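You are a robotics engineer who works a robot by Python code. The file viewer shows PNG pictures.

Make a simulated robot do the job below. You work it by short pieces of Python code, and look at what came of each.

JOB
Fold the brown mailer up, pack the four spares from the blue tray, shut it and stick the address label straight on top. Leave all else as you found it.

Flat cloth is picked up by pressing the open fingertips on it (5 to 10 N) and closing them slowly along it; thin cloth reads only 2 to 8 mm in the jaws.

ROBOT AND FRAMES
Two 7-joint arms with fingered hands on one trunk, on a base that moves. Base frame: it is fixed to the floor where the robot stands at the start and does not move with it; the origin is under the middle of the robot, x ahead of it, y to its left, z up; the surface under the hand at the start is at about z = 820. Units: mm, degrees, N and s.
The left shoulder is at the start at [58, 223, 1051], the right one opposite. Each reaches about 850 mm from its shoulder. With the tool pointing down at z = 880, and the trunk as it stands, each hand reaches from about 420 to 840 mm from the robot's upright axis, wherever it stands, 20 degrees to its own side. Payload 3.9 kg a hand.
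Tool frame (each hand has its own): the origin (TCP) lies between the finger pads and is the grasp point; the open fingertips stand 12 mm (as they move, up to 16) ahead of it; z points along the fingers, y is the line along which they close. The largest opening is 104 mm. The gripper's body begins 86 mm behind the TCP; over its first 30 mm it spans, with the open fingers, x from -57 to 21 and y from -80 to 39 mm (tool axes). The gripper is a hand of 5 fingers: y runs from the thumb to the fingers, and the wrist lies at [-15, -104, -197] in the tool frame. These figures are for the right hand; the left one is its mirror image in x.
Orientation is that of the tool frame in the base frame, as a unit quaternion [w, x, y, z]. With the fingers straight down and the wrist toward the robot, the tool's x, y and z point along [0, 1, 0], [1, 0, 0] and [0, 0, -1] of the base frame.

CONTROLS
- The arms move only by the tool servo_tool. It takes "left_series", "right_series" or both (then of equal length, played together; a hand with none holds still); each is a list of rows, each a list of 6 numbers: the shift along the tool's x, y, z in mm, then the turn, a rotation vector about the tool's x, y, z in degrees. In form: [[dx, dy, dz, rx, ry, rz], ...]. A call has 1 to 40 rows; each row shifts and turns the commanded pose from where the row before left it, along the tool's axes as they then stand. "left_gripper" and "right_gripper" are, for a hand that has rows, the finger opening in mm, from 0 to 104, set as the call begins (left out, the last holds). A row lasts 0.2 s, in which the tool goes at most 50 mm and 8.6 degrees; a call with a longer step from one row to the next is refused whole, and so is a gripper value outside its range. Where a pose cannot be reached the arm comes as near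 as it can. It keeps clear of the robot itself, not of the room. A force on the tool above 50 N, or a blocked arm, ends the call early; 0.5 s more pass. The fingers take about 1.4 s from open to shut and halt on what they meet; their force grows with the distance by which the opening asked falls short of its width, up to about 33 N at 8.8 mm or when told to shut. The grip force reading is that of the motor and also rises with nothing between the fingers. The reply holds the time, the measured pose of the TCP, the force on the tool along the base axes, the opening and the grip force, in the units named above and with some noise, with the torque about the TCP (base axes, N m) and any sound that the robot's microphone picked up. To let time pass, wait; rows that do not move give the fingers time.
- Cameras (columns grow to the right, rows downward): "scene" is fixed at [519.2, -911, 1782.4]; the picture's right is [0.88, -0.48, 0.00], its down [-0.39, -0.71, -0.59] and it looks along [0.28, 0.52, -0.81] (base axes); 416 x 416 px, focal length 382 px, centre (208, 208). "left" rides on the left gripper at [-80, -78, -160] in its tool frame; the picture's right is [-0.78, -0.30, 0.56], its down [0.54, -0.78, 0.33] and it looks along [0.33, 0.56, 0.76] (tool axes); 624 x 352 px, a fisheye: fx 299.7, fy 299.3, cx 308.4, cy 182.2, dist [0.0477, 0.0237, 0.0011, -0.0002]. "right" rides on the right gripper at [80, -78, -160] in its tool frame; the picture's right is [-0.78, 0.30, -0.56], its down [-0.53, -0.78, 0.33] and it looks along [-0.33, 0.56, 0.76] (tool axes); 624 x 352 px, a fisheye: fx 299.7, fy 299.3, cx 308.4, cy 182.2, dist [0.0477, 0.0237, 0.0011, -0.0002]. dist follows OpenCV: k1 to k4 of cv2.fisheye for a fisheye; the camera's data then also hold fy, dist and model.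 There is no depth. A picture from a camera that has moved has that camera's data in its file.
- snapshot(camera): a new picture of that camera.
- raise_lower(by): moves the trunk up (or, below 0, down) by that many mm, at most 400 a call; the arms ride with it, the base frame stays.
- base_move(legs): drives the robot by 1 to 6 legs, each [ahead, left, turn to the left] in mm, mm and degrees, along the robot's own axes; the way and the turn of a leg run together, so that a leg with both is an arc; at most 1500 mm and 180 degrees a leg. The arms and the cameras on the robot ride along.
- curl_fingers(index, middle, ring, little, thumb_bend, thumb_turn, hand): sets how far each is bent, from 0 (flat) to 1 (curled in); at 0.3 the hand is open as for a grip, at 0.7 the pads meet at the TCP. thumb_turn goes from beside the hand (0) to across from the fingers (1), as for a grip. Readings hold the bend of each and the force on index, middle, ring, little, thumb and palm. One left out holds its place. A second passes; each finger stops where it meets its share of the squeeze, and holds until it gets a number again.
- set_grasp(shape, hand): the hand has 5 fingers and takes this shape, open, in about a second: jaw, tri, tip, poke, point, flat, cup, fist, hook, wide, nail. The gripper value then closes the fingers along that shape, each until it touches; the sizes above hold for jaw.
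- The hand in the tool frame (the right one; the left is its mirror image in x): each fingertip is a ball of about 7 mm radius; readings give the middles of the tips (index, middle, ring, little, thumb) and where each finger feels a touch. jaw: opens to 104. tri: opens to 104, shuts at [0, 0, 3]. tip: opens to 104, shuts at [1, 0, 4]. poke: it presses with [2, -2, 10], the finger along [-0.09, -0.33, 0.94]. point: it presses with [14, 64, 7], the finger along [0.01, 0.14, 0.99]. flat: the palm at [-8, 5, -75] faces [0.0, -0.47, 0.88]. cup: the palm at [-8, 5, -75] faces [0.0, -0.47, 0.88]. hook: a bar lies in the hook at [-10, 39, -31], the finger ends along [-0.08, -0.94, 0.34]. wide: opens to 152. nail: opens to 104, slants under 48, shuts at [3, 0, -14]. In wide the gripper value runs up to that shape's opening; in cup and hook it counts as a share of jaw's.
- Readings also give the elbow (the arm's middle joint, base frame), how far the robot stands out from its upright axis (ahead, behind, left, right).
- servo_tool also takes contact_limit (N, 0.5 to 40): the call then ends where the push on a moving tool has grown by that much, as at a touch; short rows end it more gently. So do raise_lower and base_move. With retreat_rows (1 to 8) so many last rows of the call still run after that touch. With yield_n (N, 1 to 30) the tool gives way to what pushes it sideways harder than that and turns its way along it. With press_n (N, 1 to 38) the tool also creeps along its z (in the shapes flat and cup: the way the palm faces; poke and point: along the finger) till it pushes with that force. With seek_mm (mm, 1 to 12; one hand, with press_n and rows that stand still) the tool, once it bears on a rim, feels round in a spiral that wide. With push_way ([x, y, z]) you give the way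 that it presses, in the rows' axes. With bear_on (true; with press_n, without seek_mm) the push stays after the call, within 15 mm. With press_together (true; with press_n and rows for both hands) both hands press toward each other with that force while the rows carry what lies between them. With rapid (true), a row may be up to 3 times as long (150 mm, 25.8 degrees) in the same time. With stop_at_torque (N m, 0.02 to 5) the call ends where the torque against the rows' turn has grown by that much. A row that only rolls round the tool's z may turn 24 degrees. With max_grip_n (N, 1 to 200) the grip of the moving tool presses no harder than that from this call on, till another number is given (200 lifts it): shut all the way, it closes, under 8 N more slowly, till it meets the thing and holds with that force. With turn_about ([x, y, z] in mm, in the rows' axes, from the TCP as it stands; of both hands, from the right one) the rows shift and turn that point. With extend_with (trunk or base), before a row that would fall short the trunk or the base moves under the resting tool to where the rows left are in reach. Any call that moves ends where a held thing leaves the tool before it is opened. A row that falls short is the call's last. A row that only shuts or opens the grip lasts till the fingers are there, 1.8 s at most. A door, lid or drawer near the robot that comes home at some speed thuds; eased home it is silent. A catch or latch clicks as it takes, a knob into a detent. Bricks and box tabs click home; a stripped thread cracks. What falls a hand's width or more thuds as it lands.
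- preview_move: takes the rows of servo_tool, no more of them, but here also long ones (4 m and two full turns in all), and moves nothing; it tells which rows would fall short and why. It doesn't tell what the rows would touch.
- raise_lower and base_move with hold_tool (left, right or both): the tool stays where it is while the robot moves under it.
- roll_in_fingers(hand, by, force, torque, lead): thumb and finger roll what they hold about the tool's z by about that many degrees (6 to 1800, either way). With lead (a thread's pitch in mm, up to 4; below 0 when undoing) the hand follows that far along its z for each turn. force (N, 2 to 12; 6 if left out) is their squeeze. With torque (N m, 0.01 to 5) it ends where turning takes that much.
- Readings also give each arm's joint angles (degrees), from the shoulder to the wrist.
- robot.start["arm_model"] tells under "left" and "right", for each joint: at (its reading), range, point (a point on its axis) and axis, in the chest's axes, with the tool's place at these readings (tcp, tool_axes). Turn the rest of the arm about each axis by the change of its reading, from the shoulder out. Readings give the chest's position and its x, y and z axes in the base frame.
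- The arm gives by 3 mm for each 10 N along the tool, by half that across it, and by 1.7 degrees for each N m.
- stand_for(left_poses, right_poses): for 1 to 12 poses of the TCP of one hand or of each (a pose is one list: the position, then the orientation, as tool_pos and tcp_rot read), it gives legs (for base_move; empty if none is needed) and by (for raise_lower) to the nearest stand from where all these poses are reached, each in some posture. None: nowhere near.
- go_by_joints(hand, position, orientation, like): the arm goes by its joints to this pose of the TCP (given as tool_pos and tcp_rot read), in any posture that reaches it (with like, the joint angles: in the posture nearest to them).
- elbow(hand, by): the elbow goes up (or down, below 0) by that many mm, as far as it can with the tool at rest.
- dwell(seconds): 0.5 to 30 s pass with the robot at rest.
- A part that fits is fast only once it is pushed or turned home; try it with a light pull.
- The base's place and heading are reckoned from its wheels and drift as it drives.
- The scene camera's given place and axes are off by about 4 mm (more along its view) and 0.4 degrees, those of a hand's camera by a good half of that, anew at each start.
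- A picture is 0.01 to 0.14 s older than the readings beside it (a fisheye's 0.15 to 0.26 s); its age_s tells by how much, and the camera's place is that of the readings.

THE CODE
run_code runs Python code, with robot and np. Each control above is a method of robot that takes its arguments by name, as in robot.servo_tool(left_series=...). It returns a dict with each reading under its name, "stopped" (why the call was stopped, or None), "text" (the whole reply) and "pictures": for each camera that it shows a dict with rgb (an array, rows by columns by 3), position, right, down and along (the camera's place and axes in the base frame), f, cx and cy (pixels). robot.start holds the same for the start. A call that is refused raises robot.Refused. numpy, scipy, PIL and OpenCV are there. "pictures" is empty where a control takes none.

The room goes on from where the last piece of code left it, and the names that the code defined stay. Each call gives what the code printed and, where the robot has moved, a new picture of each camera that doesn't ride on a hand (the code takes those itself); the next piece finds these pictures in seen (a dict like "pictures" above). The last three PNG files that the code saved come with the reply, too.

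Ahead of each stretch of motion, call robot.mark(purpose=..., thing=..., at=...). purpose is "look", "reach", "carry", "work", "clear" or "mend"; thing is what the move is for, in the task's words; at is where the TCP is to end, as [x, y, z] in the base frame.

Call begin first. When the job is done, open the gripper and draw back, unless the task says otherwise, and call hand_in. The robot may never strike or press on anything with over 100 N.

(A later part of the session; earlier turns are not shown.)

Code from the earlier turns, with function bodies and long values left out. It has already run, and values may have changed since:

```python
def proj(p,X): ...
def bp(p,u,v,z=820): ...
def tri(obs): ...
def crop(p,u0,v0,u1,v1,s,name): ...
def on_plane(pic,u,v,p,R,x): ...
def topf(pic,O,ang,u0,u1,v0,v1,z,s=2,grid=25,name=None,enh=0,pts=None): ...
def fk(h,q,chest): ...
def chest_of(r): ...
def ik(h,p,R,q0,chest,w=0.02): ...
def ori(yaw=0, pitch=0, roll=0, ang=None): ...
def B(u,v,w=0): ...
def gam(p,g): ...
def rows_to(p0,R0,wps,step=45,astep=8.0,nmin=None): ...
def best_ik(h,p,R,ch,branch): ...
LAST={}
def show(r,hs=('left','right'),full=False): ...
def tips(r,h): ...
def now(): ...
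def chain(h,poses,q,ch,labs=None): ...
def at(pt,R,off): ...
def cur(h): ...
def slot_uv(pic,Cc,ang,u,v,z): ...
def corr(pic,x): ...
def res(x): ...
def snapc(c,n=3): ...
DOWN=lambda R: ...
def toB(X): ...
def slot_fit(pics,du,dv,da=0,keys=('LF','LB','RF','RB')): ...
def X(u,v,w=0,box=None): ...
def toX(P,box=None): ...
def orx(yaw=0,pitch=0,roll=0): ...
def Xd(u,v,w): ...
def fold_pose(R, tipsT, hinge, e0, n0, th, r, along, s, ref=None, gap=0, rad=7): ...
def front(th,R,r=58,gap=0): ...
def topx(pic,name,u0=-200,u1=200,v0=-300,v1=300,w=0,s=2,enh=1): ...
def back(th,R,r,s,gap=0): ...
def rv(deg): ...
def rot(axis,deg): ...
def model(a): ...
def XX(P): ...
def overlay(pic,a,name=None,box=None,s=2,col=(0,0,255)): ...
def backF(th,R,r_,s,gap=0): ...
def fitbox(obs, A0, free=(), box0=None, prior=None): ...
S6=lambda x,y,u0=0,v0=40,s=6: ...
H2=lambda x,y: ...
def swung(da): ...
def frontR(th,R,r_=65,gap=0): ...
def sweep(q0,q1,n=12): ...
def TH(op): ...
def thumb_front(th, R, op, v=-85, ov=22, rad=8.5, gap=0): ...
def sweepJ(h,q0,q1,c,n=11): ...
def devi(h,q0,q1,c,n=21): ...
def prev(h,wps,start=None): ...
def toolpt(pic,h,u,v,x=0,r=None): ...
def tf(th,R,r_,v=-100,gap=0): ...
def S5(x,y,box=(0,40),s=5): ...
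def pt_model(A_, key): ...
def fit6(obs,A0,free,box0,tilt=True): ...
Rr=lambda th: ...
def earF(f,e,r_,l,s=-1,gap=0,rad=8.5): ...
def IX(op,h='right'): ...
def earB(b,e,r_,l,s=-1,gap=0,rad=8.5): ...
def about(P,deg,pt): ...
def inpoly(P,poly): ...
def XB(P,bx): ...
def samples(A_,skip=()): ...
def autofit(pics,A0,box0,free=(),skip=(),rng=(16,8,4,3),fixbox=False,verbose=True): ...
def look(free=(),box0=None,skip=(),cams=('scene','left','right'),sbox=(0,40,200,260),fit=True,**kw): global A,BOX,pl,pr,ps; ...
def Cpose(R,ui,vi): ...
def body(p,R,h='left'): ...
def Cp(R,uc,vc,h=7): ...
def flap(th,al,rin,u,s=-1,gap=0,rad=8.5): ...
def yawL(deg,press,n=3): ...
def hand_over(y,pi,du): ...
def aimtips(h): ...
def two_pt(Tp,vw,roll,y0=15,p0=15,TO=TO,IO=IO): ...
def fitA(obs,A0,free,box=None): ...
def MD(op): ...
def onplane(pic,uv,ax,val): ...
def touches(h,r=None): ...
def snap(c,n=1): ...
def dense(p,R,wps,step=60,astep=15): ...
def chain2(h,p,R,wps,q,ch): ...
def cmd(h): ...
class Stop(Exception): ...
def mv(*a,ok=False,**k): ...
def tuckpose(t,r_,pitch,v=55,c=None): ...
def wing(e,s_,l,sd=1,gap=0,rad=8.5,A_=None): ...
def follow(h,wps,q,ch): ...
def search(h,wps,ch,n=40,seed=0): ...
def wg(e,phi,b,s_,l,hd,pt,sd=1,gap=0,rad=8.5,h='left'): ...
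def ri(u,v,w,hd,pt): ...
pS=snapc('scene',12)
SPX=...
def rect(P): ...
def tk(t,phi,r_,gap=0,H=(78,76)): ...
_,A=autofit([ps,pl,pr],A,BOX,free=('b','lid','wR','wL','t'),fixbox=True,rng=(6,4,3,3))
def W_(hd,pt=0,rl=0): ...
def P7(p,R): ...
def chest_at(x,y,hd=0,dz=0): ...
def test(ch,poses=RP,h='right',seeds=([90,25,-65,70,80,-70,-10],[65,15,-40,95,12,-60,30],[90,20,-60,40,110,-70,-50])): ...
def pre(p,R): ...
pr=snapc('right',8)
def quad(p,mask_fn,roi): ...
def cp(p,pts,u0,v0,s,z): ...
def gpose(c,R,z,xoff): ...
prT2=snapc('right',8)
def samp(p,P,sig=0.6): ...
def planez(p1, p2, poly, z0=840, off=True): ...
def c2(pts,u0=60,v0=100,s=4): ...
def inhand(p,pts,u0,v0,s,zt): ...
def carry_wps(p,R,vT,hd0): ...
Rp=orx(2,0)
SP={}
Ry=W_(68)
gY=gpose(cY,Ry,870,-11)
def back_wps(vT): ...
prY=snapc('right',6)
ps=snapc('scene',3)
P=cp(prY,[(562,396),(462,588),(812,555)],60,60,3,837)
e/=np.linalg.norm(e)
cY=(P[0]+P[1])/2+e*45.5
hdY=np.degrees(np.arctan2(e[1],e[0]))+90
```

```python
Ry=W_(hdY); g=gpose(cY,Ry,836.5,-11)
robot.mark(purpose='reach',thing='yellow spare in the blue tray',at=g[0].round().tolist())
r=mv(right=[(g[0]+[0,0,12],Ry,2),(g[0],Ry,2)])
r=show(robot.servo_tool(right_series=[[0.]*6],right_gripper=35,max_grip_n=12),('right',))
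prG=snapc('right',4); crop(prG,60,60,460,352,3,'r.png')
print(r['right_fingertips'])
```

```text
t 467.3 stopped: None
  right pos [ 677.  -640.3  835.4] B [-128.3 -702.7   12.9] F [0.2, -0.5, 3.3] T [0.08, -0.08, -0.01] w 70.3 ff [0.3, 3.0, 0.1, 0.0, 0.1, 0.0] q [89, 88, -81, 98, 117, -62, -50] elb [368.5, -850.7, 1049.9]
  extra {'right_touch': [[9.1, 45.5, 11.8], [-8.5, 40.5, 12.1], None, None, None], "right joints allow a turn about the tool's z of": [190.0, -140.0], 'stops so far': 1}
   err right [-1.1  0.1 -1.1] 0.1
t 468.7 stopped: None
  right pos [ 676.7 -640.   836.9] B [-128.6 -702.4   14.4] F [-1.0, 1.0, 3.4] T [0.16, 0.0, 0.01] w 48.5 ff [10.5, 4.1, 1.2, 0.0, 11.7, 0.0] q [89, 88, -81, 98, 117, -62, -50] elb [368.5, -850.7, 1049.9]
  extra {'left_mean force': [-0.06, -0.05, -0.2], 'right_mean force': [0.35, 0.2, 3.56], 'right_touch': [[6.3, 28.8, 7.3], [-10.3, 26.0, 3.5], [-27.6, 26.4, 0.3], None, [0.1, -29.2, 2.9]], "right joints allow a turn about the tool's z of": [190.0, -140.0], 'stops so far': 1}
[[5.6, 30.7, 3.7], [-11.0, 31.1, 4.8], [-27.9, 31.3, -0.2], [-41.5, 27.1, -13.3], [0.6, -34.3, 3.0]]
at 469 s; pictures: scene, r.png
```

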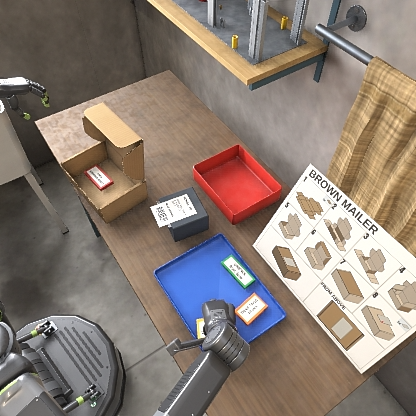

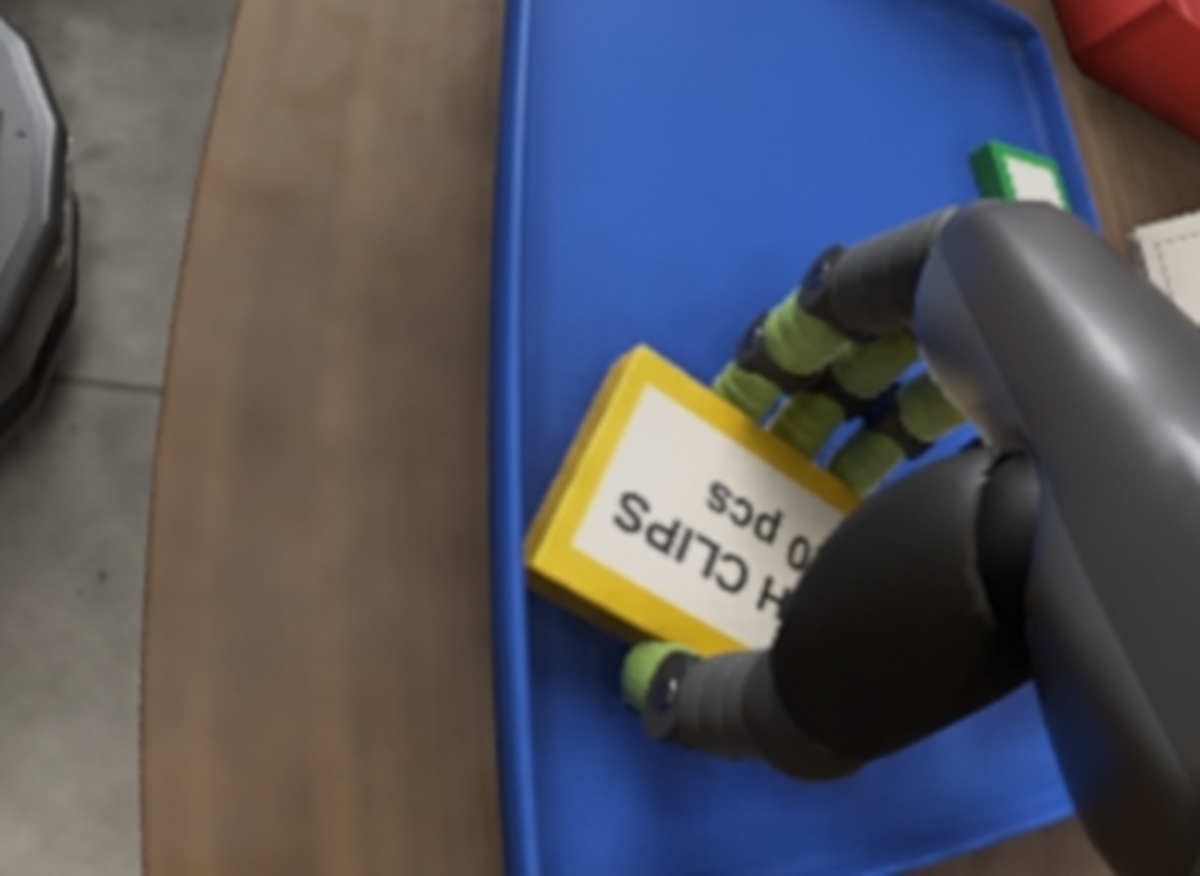

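```python
for zt in (1,-2): print(zt,inhand(prG,[(644,344),(531,567),(860,503)],60,60,3,zt).round(1).tolist())
p,R=cur('right')
wC=[(p+[0,4,42],R,2),(np.array([640,-520,925.]),W_(62,2)),(np.array([572,-310,943.]),W_(42,7)),(X(-87,-112,119),orx(12,8)),(X(-60,-38,112),orx(3,5),2),(X(-6,-34,100),orx(1,1),2)]
robot.mark(purpose='carry',thing='yellow spare into the mailer',at=X(-1,-36,14).round().tolist())
r=mv(right=wC)
print(r['right_fingertips'],toX(cur('right')[0]))
look(fit=False,sbox=(40,80,170,240))
```

```text
1 [[32.9, 29.2, 1.0], [34.9, -27.1, 1.0], [-33.2, 25.5, 1.0]]
-2 [[33.7, 27.2, -2.0], [35.7, -28.0, -2.0], [-31.1, 23.6, -2.0]]
t 473.2 stopped: None
  right pos [ 610.1 -110.2  921.4] B [-148.1 -168.7   98.9] F [0.1, -0.4, -0.7] T [0.04, -0.02, 0.0] w 47.9 ff [6.4, 4.3, 1.2, 0.1, 11.7, 0.0] q [107, 1, -85, 91, 58, -95, 89] elb [569.0, -449.1, 1087.3]
  extra {'right_touch': [[6.3, 26.0, 3.7], [-11.1, 25.2, 4.2], [-29.5, 25.7, -0.1], None, [-0.8, -29.1, 2.5]], "right joints allow a turn about the tool's z of": [60.0, -150.0], 'stops so far': 1}
   err right [ 0.2 -1.5 -1.1] 0.4
[[5.6, 30.7, 3.7], [-11.0, 31.1, 4.8], [-28.3, 30.9, -0.6], [-41.5, 27.1, -13.3], [0.4, -33.3, 2.8]] [ -6.14535939 -35.48011361  98.9       ]
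L [[-12.0, 274.0, 173.0], [-11.0, 291.0, 173.0], [-10.0, 307.0, 177.0], [-9.0, 322.0, 189.0], [-80.0, 284.0, 155.0]]
R [[24.0, -29.0, 96.0], [25.0, -46.0, 95.0], [25.0, -63.0, 100.0], [22.0, -76.0, 113.0], [-39.0, -36.0, 95.0]]
at 473 s; pictures: scene, s.png, l.png, r.png
```

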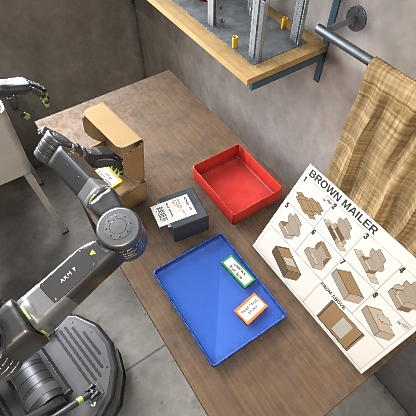

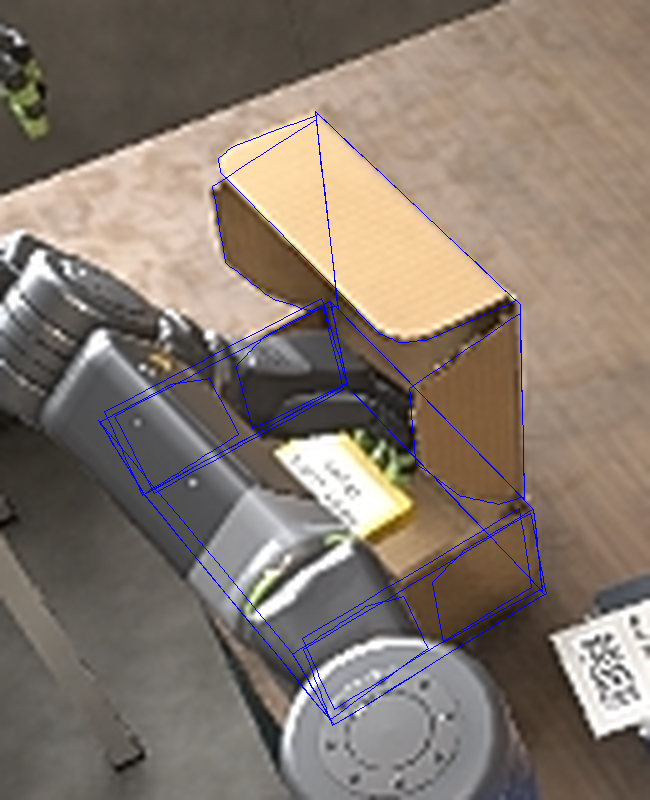

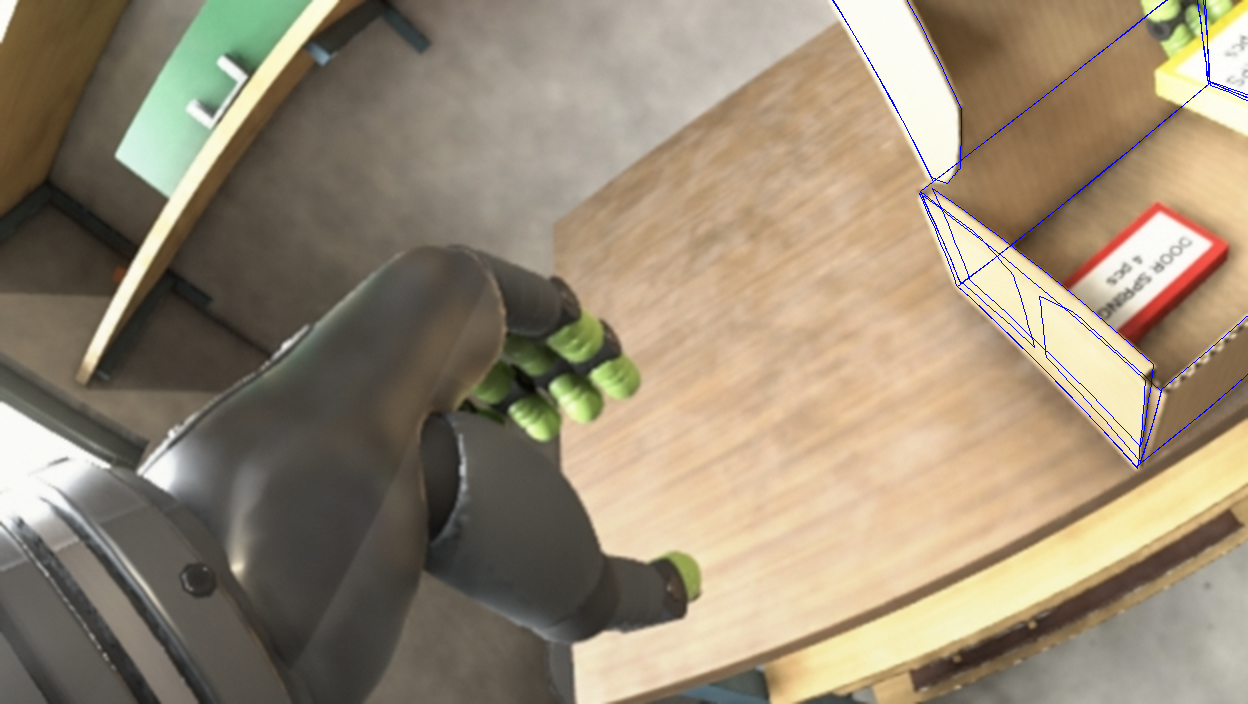

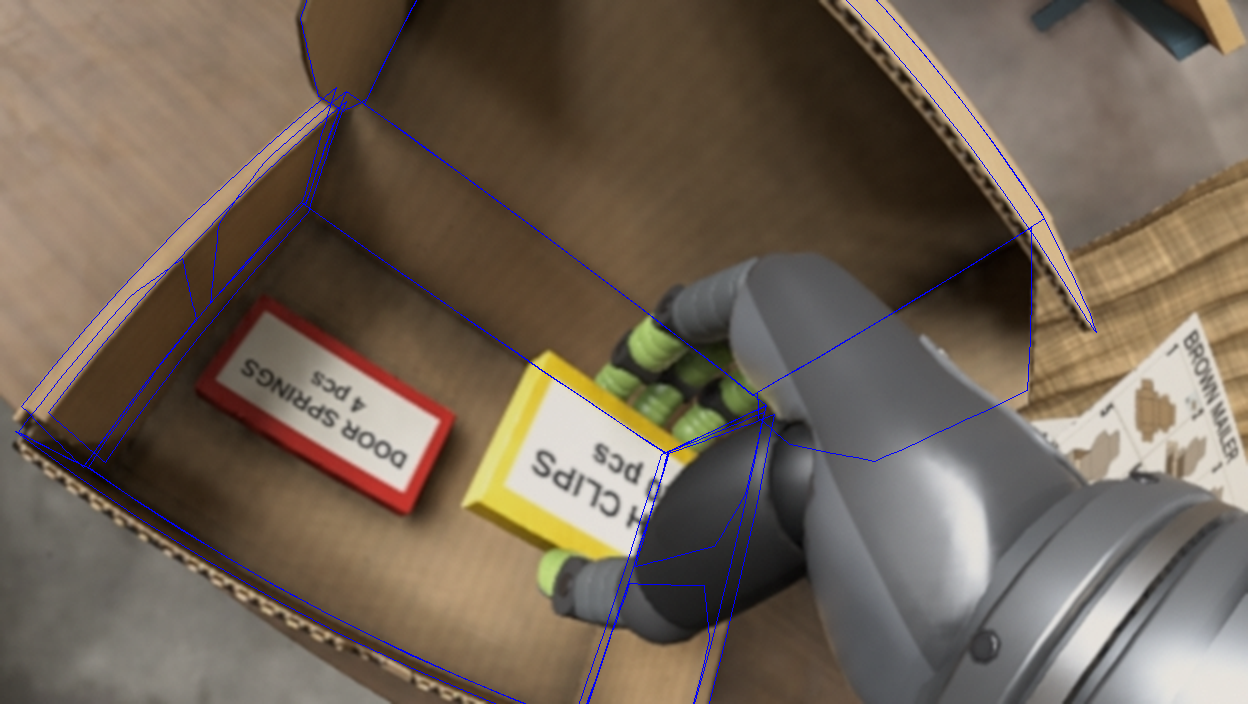

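```python
Pr=toX(cp(pr,[(263,295),(456,415),(411,513),(196,388)],0,0,2,837.5)); print(Pr.round(1).tolist())
Py=inhand(pr,[(549,351),(478,499),(697,451)],0,0,2,-1); print(Py.round(1).tolist())
vT=min(Pr[1,1],Pr[2,1])-4-Py[:2,0].max(); print(vT)
vT=float(np.clip(vT,-39,-33))
Rp=orx(2,0)
robot.mark(purpose='carry',thing='yellow spare into the mailer',at=X(-1,vT,14).round().tolist())
r=mv(right=[(X(-2,vT,55),Rp,2),(X(-1,vT,20),Rp,2)])
r=mv(right=[(X(-1,vT,10),Rp,4)],contact_limit=2.5,ok=True)
print(toX(cur('right')[0]))
pr=snapc('right',2); overlay(pr,A,'r.png',None,2)
```

```text
[[18.6, 99.4, 15.0], [22.1, 1.0, 15.0], [-26.4, -1.4, 15.0], [-30.1, 97.4, 15.0]]
[[33.7, 26.8, -1.0], [34.6, -28.0, -1.0], [-32.7, 26.1, -1.0]]
-40.06607114965608
t 474.4 stopped: None
  right pos [ 615.5 -114.   841.6] B [-143.  -173.    19.1] F [-0.4, -0.1, -0.6] T [0.03, -0.02, 0.02] w 47.9 ff [6.3, 4.3, 1.1, 0.1, 11.8, 0.0] q [99, 2, -91, 91, 52, -90, 91] elb [569.3, -449.9, 1047.2]
  extra {'right_touch': [[6.1, 26.1, 3.9], [-10.9, 26.3, 3.5], [-29.2, 25.8, 0.2], None, [-0.4, -29.6, 3.0]], "right joints allow a turn about the tool's z of": [70.0, -150.0], 'stops so far': 1}
   err right [-0.3 -1.4 -0.9] 0.5
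t 475.9 stopped: stopped in row 4 (right hand): the force on the tool changed by as much as was asked; the commanded pose now lies on the row's line, as far along as the tool got
  right pos [ 616.7 -110.9  835.1] B [-141.6 -170.    12.6] F [-0.6, 0.0, -1.1] T [0.0, 0.01, -0.01] w 47.9 ff [6.3, 4.4, 1.0, 0.1, 11.7, 0.0] q [98, 2, -91, 90, 52, -89, 91] elb [566.9, -450.1, 1039.4]
  extra {'right_touch': [[5.5, 26.2, 4.1], [-11.0, 26.1, 4.0], [-29.2, 26.3, 0.3], None, [0.1, -28.7, 2.7]], "right joints allow a turn about the tool's z of": [70.0, -150.0], 'stops so far': 1, 'stopped in row 4 (right hand)': "the force on the tool changed by as much as was asked; the commanded pose now lies on the row's line, as far along as the tool got"}
   err right [0.9 1.7 2.6] 0.5
[  0.17998607 -37.49008993  12.6       ]
at 476 s; pictures: scene, r.png
```

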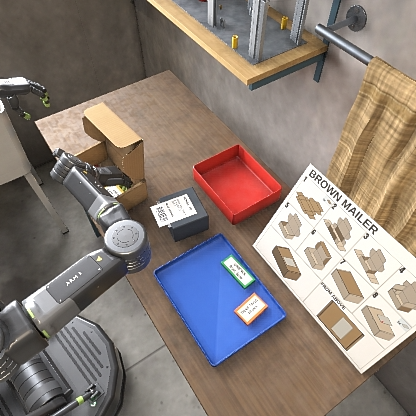

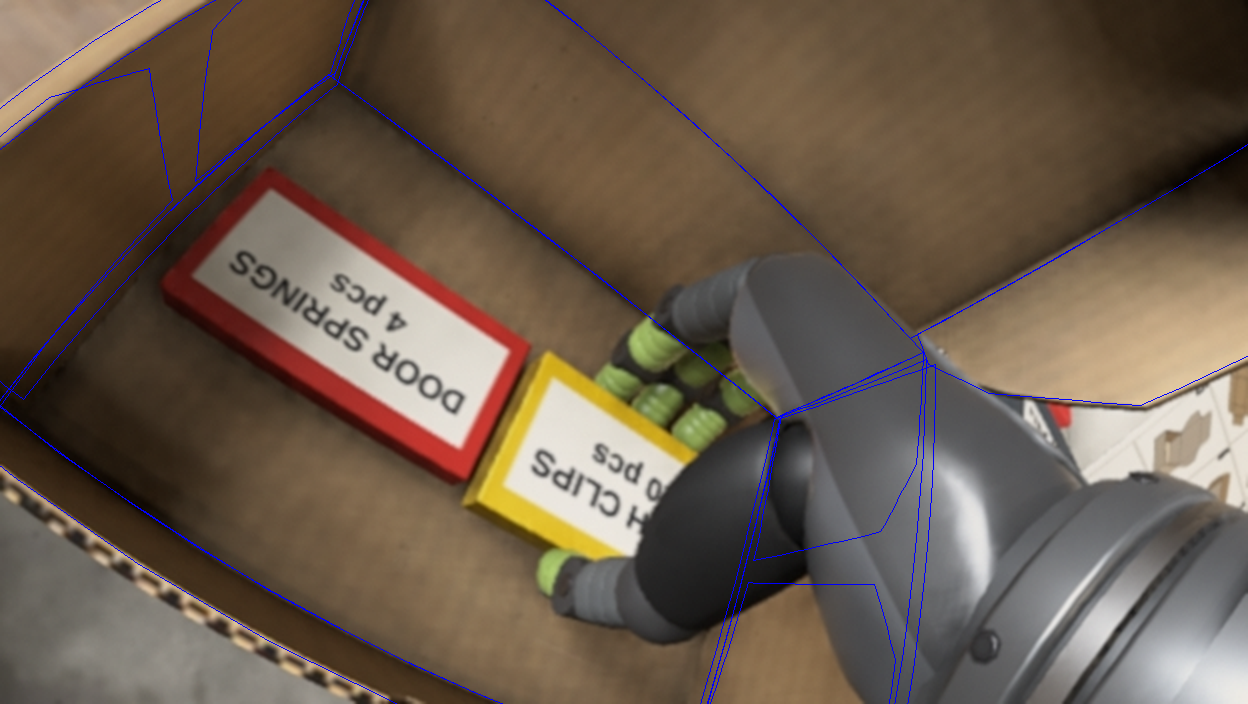

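```python
crop(prG,350,60,470,160,9,'g1.png'); crop(prY,350,60,470,160,9,'g2.png'); crop(prT2,340,260,420,352,10,'g3.png')
for z in (830,835,840,845):
    print(z,cp(prT2,[(700,120),(480,500),(250,950)],60,100,4,z)[:,:2].round(1).tolist(),cp(prY,[(464,50),(438,400),(441,800)],60,60,3,z)[:,:2].round(1).tolist(),cp(prG,[(515,50),(503,400),(515,800)],60,60,3,z)[:,:2].round(1).tolist())
```

```text
830 [[617.5, -483.4], [625.3, -573.5], [631.3, -653.6]] [[618.6, -499.9], [627.3, -607.1], [635.2, -699.8]] [[621.5, -526.5], [628.3, -617.3], [634.3, -695.5]]
835 [[617.5, -487.1], [625.1, -574.9], [631.0, -653.0]] [[617.6, -504.3], [626.1, -608.9], [633.8, -699.3]] [[620.1, -531.1], [626.7, -619.2], [632.5, -695.0]]
840 [[617.5, -490.7], [624.9, -576.4], [630.6, -652.5]] [[616.6, -508.8], [624.9, -610.7], [632.4, -698.9]] [[618.7, -535.8], [625.1, -621.1], [630.7, -694.6]]
845 [[617.5, -494.4], [624.7, -577.8], [630.3, -651.9]] [[615.6, -513.2], [623.7, -612.5], [630.9, -698.4]] [[617.3, -540.5], [623.5, -623.1], [628.9, -694.2]]
at 476 s; pictures: g1.png, g2.png, g3.png
```

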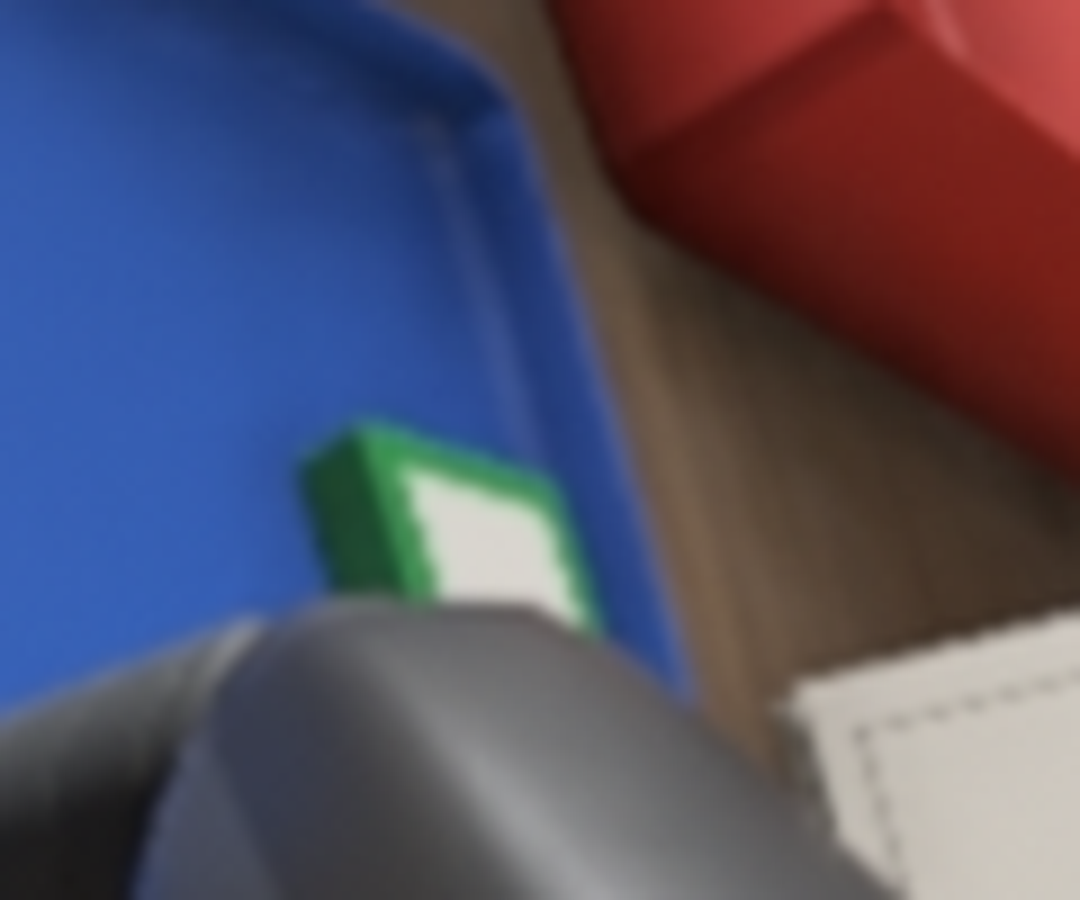

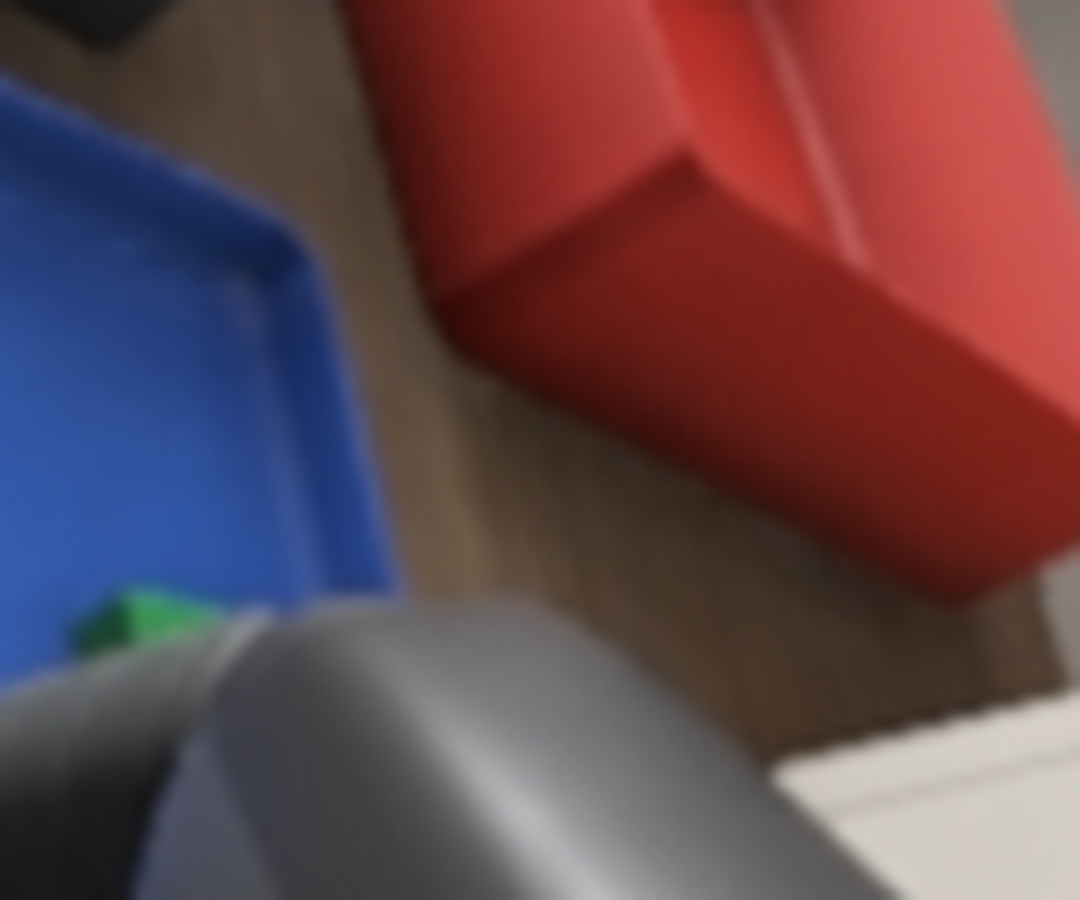

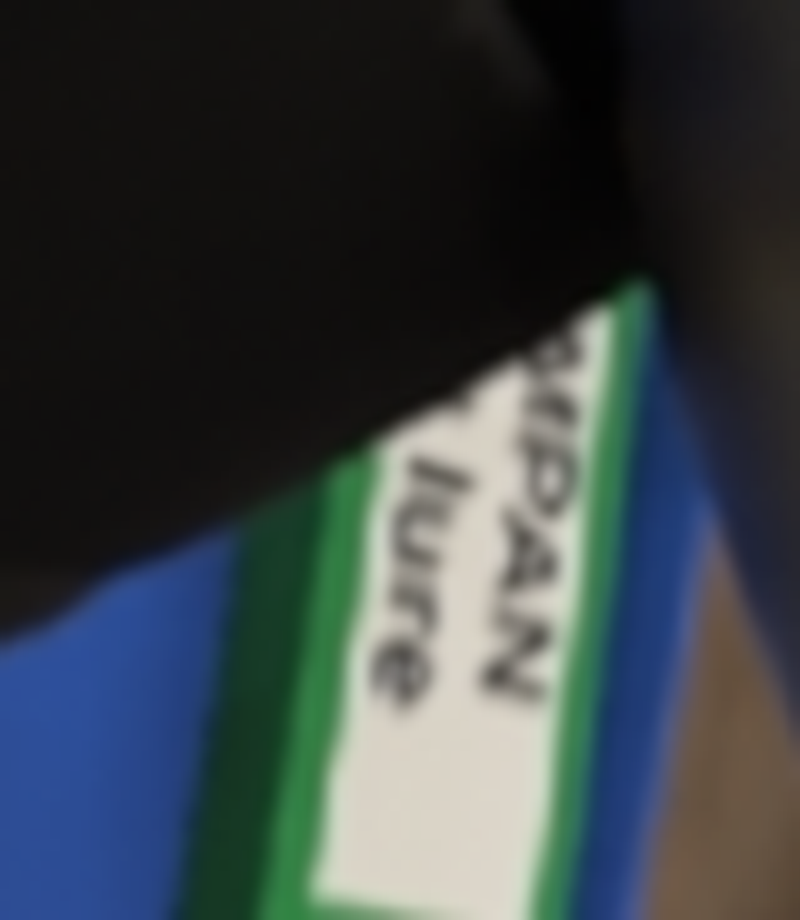

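```python
for zg,zr in ((838,838),(838,834),(838,830)):
    print(zg,zr,'g1',cp(prG,[(365,420),(552,480),(603,630)],350,60,9,zg)[:,:2].round(1).tolist(),cp(prG,[(522,115),(620,470),(698,700)],350,60,9,zr)[:,:2].round(1).tolist())
    print('   g3',cp(prT2,[(655,290),(600,700),(568,915),(330,490),(262,915)],340,260,10,zg)[:,:2].round(1).tolist(),cp(prT2,[(712,520),(635,915)],340,260,10,zr)[:,:2].round(1).tolist())
    print('   scene',cp(pS,[(607,202),(774,381)],145,225,7,zg)[:,:2].round(1).tolist(),cp(pS,[(545,68),(660,205),(810,398),(990,622)],145,225,7,zr)[:,:2].round(1).tolist())
print('floor line',cp(prG,[(440,150),(490,310),(530,450)],350,60,9,823.4)[:,:2].round(1).tolist())
print('green bottom',cp(prG,[(300,470),(330,590)],350,60,9,823.4)[:,:2].round(1).tolist(),cp(prT2,[(240,530),(180,900)],340,260,10,823.4)[:,:2].round(1).tolist())
```

```text
838 838 g1 [[791.0, -490.7], [828.9, -483.7], [833.1, -505.0]] [[844.8, -411.1], [846.5, -474.6], [852.7, -508.5]]
   g3 [[834.1, -515.5], [840.1, -556.3], [843.2, -576.7], [798.3, -551.4], [804.9, -588.5]] [[850.3, -533.8], [852.8, -573.8]]
   scene [[831.8, -478.6], [848.2, -576.9]] [[841.6, -411.7], [849.8, -490.0], [856.4, -589.5], [865.3, -695.1]]
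838 834 g1 [[791.0, -490.7], [828.9, -483.7], [833.1, -505.0]] [[851.7, -404.2], [853.4, -469.4], [859.7, -504.2]]
   g3 [[834.1, -515.5], [840.1, -556.3], [843.2, -576.7], [798.3, -551.4], [804.9, -588.5]] [[855.2, -531.8], [857.6, -572.7]]
   scene [[831.8, -478.6], [848.2, -576.9]] [[843.0, -409.6], [851.2, -488.2], [857.8, -588.1], [866.7, -694.2]]
838 830 g1 [[791.0, -490.7], [828.9, -483.7], [833.1, -505.0]] [[858.5, -397.4], [860.3, -464.1], [866.8, -499.8]]
   g3 [[834.1, -515.5], [840.1, -556.3], [843.2, -576.7], [798.3, -551.4], [804.9, -588.5]] [[860.0, -529.7], [862.5, -571.5]]
   scene [[831.8, -478.6], [848.2, -576.9]] [[844.3, -407.4], [852.6, -486.4], [859.3, -586.8], [868.2, -693.2]]
floor line [[843.6, -408.2], [846.6, -437.7], [848.5, -461.9]]
green bottom [[795.7, -487.6], [797.4, -504.7]] [[802.5, -553.4], [808.9, -587.2]]
at 476 s; pictures: none, as the robot has not moved
```

```python
cG=np.array([818,-537.]); Rgr=W_(9.5)
hov=gpose(cG,Rgr,872,-2); hov=(hov[0]-Rgr[:,1]*14.4,Rgr)
robot.mark(purpose='clear',thing='yellow spare',at=X(-10,-35,102).round().tolist())
r=show(robot.servo_tool(right_series=[[0.]*6],right_gripper=64),('right',))
wps=[(X(-2,-36,60),orx(1,0),2),(X(-12,-35,102),orx(0,1),1),(X(-62,-40,113),orx(2,5)),(X(-87,-120,120),orx(8,8)),(np.array([610,-340,945.]),W_(16,7)),(np.array([750,-490,930.]),W_(11,2)),hov+(3,)]
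robot.mark(purpose='reach',thing='green spare in the blue tray',at=[808,-537,837])
r=mv(right=wps)
prGr=snapc('right',8); crop(prGr,120,100,420,352,4,'r.png')
ps=snapc('scene',3); overlay(ps,A,'s.png',(50,90,160,230),7)
```

```text
t 477.5 stopped: None
  right pos [ 616.4 -111.2  834.9] B [-141.9 -170.3   12.4] F [0.2, -0.5, 0.0] T [-0.02, -0.05, 0.0] w 64.8 ff [0.0, 0.5, 0.0, 0.1, 0.1, 0.0] q [98, 2, -91, 90, 52, -89, 91] elb [569.2, -451.0, 1038.9]
  extra {'left_mean force': [-0.03, 0.08, 0.1], 'right_mean force': [0.05, 0.02, -0.04], 'right_touch': [None, [-7.3, 41.4, 11.5], None, None, None], "right joints allow a turn about the tool's z of": [70.0, -150.0], 'stops so far': 1}
t 482.6 stopped: None
  right pos [ 806.  -539.3  872. ] B [   9.1 -613.5   49.5] F [-0.1, 0.4, 0.4] T [0.0, 0.02, 0.0] w 63.7 ff [0.0, 0.1, 0.1, 0.0, 0.0, 0.1] q [96, 64, -82, 96, 65, -66, 42] elb [485.3, -780.1, 1046.4]
  extra {"right joints allow a turn about the tool's z of": [150.0, -120.0], 'stops so far': 1}
   err right [ 2.5 -1.9  0. ] 0.1
at 483 s; pictures: scene, r.png, s.png
```

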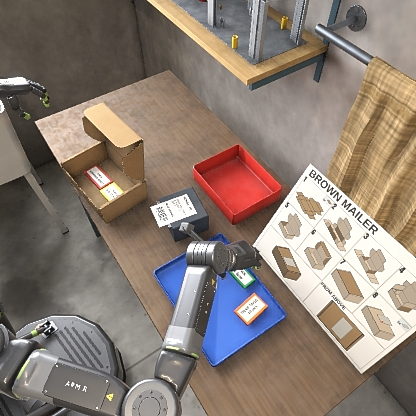

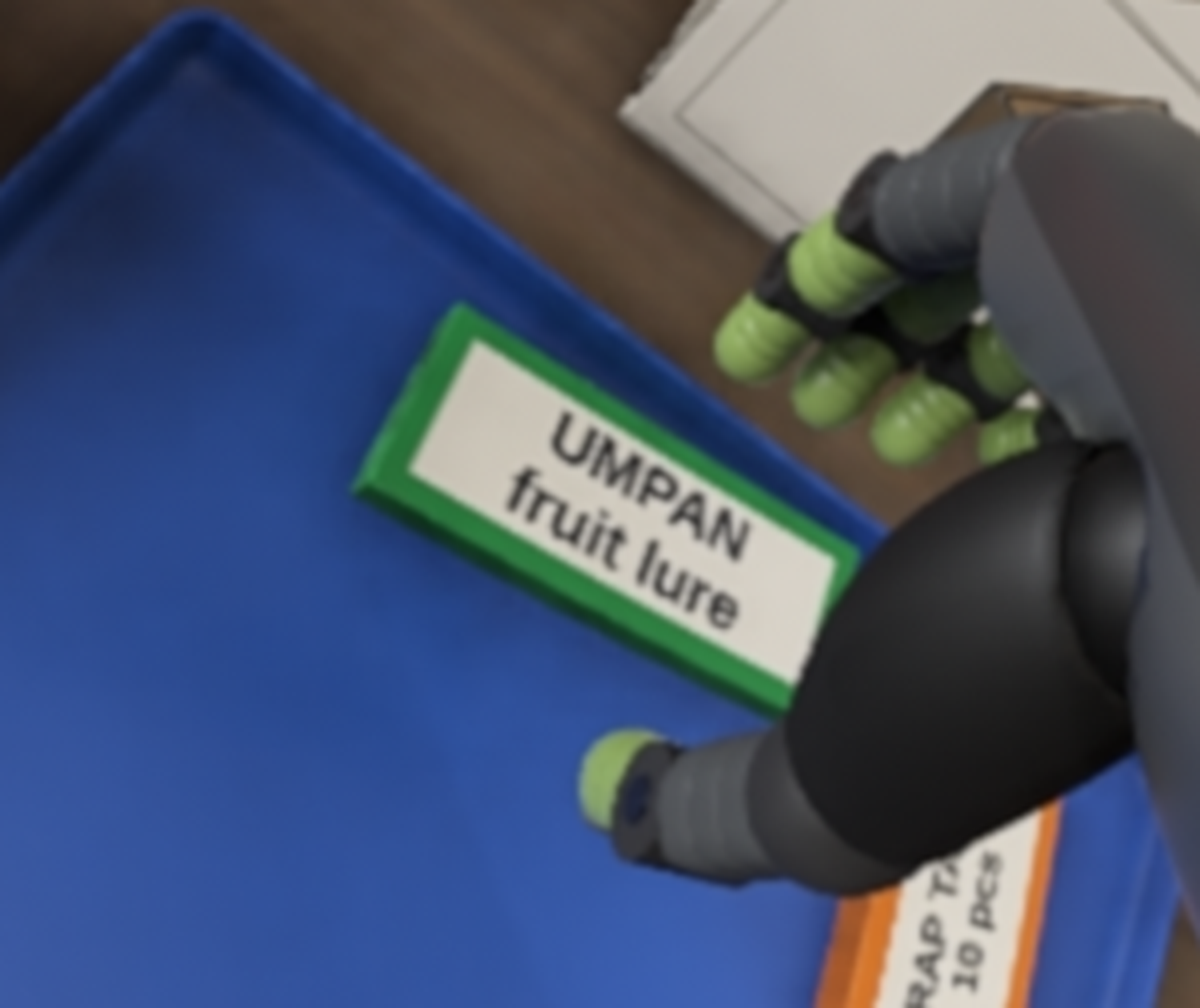

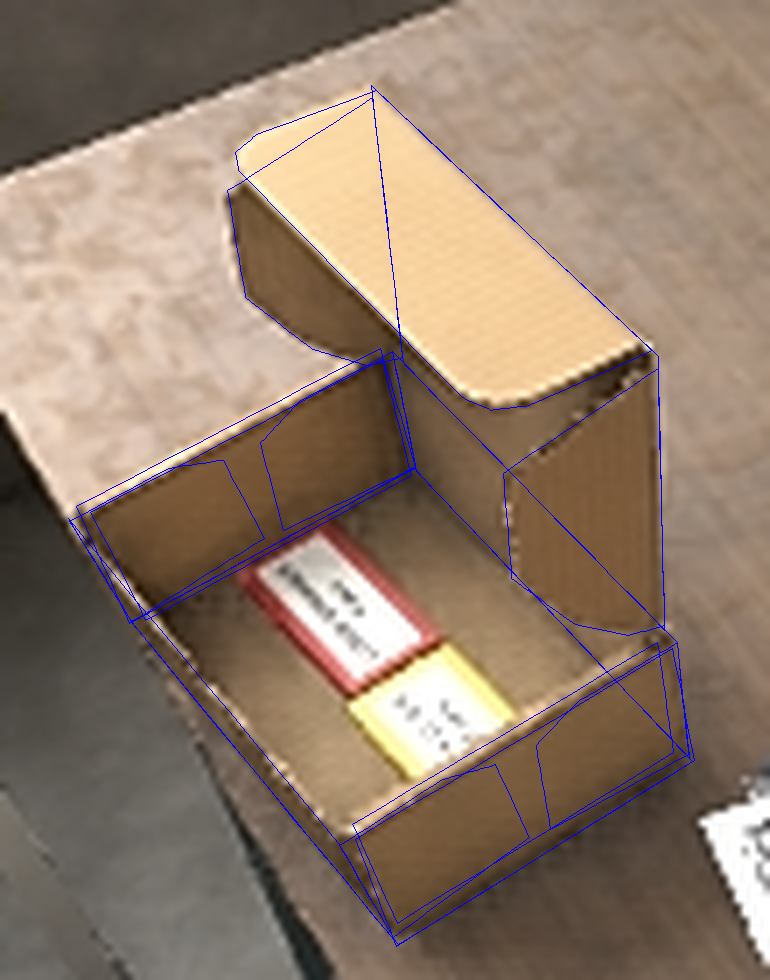

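```python
print(tri([(prGr,120+460/4-.5,100+301/4-.5),(prG,350+552/9-.5,60+480/9-.5)]), tri([(prGr,120+474/4-.5,100+337/4-.5),(prG,350+535/9-.5,60+507/9-.5)]), tri([(prGr,120+406/4-.5,100+470/4-.5),(prG,350+400/9-.5,60+465/9-.5)]))
print('rim corner',tri([(prGr,120+200/4-.5,100+12/4-.5),(prG,350+505/9-.5,60+85/9-.5)]))
pp,R=cur('right')
for z in (836,838):
    G=cp(prGr,[(460,301),(863,550),(366,478),(790,712)],120,100,4,z); Rm=cp(prGr,[(400,150),(650,345),(885,527)],120,100,4,z); Ri=cp(prGr,[(390,165),(640,358),(875,540)],120,100,4,z)
    print(z,G[:,:2].round(1).tolist()); print('  tool',((G-pp)@R)[:,:2].round(1).tolist(),'rim',((Rm-pp)@R)[:,:2].round(1).tolist(),((Ri-pp)@R)[:,:2].round(1).tolist())
print(LAST['r']['right_fingertips'])
F=tips(LAST['r'],'right'); print(((proj(prGr,F)+.5-[120,100])*4).round())
```

```text
(array([ 825.87309919, -485.36029312,  839.36457439]), [array([ 0.8, -0.2]), array([-0.5, -0.3])]) (array([ 821.89481523, -491.23699258,  838.9231525 ]), [array([ 0.1, -0. ]), array([-0.1, -0. ])]) (array([ 793.78199311, -496.43438171,  839.18341822]), [array([ 0.9, -0.3]), array([-0.5, -0.3])])
rim corner (array([ 832.95723725, -414.50192335,  842.69257364]), [array([ 1.6, -0.3]), array([-0.7, -0.5])])
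836 [[827.2, -485.2], [844.8, -583.6], [788.6, -491.7], [804.4, -584.6]]
  tool [[50.0, 29.7], [-50.0, 31.0], [49.8, -9.4], [-44.4, -9.1]] rim [[74.5, 50.1], [12.2, 44.9], [-53.9, 38.8]] [[74.5, 46.0], [13.1, 41.0], [-52.3, 34.7]]
838 [[826.1, -485.1], [843.5, -582.5], [787.9, -491.6], [803.4, -583.5]]
  tool [[50.3, 28.6], [-48.7, 29.9], [50.1, -10.1], [-43.1, -9.8]] rim [[74.5, 48.8], [12.9, 43.6], [-52.6, 37.6]] [[74.5, 44.8], [13.7, 39.8], [-51.0, 33.5]]
[[6.0, 39.3, 4.5], [-11.1, 40.0, 3.9], [-28.0, 38.8, -0.5], [-42.7, 41.6, -13.0], [0.3, -41.5, 2.9]]
[[ 754.  332.]
 [ 829.  377.]
 [ 909.  422.]
 [1013.  431.]
 [ 629.  772.]]
at 483 s; pictures: none, as the robot has not moved
```

```python
pp,R=cur('right')
p1=pp+R@np.array([11.5,-7.6,0]); p1[2]=853
robot.mark(purpose='reach',thing='green spare in the blue tray',at=(p1+R@[0,-9,16]).round().tolist())
r=mv(right=[(p1,R,3)])
p2=p1.copy(); p2[2]=846
r=mv(right=[(p2,R,4)],contact_limit=1.5,ok=True)
print(r['right_fingertips'], (cur('right')[0]-pp)@R)
pr=snapc('right',4); crop(pr,120,100,420,352,4,'r.png')
```

```text
t 483.6 stopped: None
  right pos [ 795.2 -528.4  854.1] B [  -0.7 -601.7   31.6] F [-0.1, -0.4, -0.7] T [0.01, -0.02, -0.02] w 63.7 ff [0.0, 0.1, 0.0, 0.0, 0.0, 0.0] q [96, 64, -85, 99, 63, -64, 46] elb [482.4, -774.2, 1040.7]
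  extra {"right joints allow a turn about the tool's z of": [150.0, -130.0], 'stops so far': 1}
   err right [-1.4  0.8  1.1] 0.0
t 485.0 stopped: stopped in row 4 (right hand): the force on the tool changed by as much as was asked; the commanded pose now lies on the row's line, as far along as the tool got
  right pos [ 797.1 -528.6  847.2] B [   1.2 -602.    24.7] F [0.9, -0.4, 2.4] T [-0.06, -0.06, -0.03] w 63.7 ff [0.0, 1.7, 0.0, 0.0, 0.0, 0.0] q [95, 64, -85, 99, 62, -64, 46] elb [483.2, -779.3, 1038.6]
  extra {'right_touch': [None, [-8.4, 38.0, 11.8], None, None, None], "right joints allow a turn about the tool's z of": [150.0, -130.0], 'stops so far': 1, 'stopped in row 4 (right hand)': "the force on the tool changed by as much as was asked; the commanded pose now lies on the row's line, as far along as the tool got"}
   err right [0.5 0.6 1.2] 0.0
[[6.0, 39.3, 4.5], [-10.6, 39.5, 4.2], [-28.0, 38.8, -0.5], [-42.7, 41.6, -13.0], [0.3, -41.5, 2.9]] [12.04847953 -7.06365172 24.77254459]
at 485 s; pictures: scene, r.png
```

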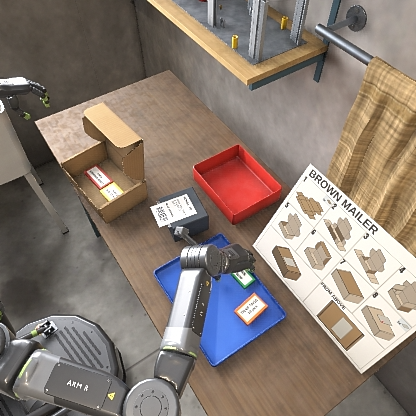

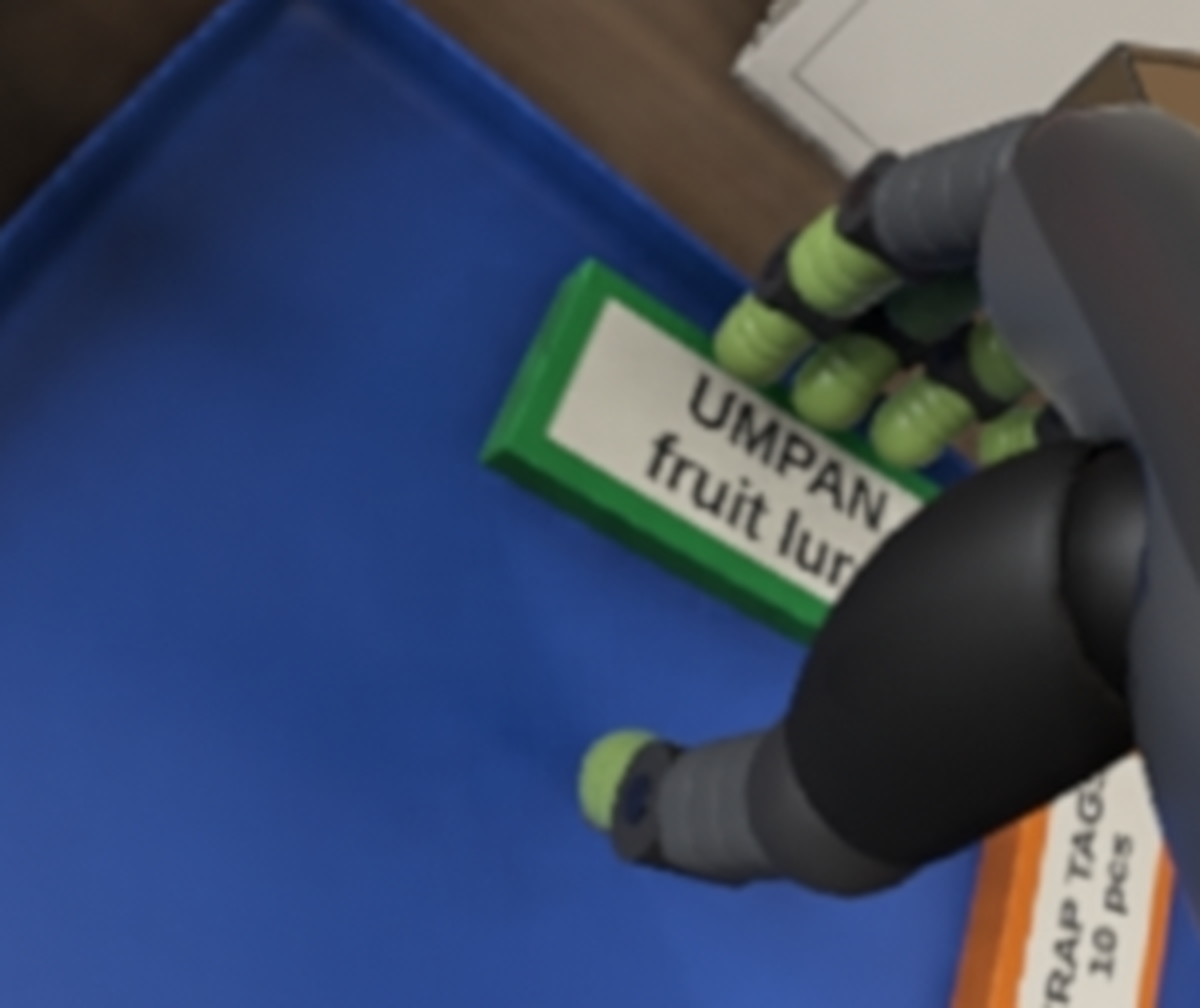

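```python
pp2,R=cur('right')
for z in (835.5,837):
    G=cp(pr,[(593,256),(945,492),(497,443),(830,622)],120,100,4,z); Rm=cp(pr,[(500,76),(650,197),(757,285),(975,468)],120,100,4,z)
    print(z,'tool',((G-pp2)@R)[:,:2].round(1).tolist(),'rim outer',((Rm-pp2)@R)[:,:2].round(1).tolist())
print(planez(prGr,pr,c2([(597,268),(700,340),(690,400),(860,500),(815,605),(505,440)],120,100,4),837))
print(inhand(pr,[(481,460),(805,642)],120,100,4,23.6).round(1))
```

```text
835.5 tool [[37.2, 38.8], [-49.3, 39.3], [37.9, -1.6], [-31.5, 1.4]] rim outer [[68.0, 60.1], [32.5, 57.2], [5.8, 54.7], [-55.4, 48.6]]
837 tool [[37.6, 37.8], [-48.1, 38.2], [38.2, -2.2], [-30.5, 0.7]] rim outer [[68.1, 58.8], [32.9, 56.0], [6.4, 53.6], [-54.2, 47.5]]
(array([ 8.461e+02,  0.000e+00, -5.000e-01]), np.float64(6.4))
[[ 36.2  -0.4  23.6]
 [-35.    0.7  23.6]]
at 485 s; pictures: none, as the robot has not moved
```

```python
p,R=cur('right')
def tp(dy,dz): return (p+R@np.array([0,dy,dz]),R)
robot.mark(purpose='reach',thing='green spare in the blue tray',at=tp(-8,10.5)[0].round().tolist())
r=mv(right=[tp(2.3,-1.5)+(1,),tp(2.3,0.7)+(1,),tp(-1,1.8)+(2,),tp(-5,3.5)+(2,)])
pr=snapc('right',4); crop(pr,120,100,420,352,4,'r.png')
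```

```text
t 486.6 stopped: None
  right pos [ 791.3 -528.2  846.2] B [  -4.6 -601.1   23.7] F [1.6, -0.8, 2.9] T [0.0, -0.13, -0.02] w 64.4 ff [0.7, 3.1, 0.0, 0.1, 0.0, 0.0] q [95, 64, -85, 100, 61, -64, 47] elb [479.6, -781.0, 1038.2]
  extra {'right_touch': [[6.2, 38.8, 10.5], [-11.4, 39.2, 10.7], None, None, None], "right joints allow a turn about the tool's z of": [160.0, -130.0], 'stops so far': 1}
   err right [-0.9  1.2  2.5] 0.5
at 487 s; pictures: scene, r.png
```

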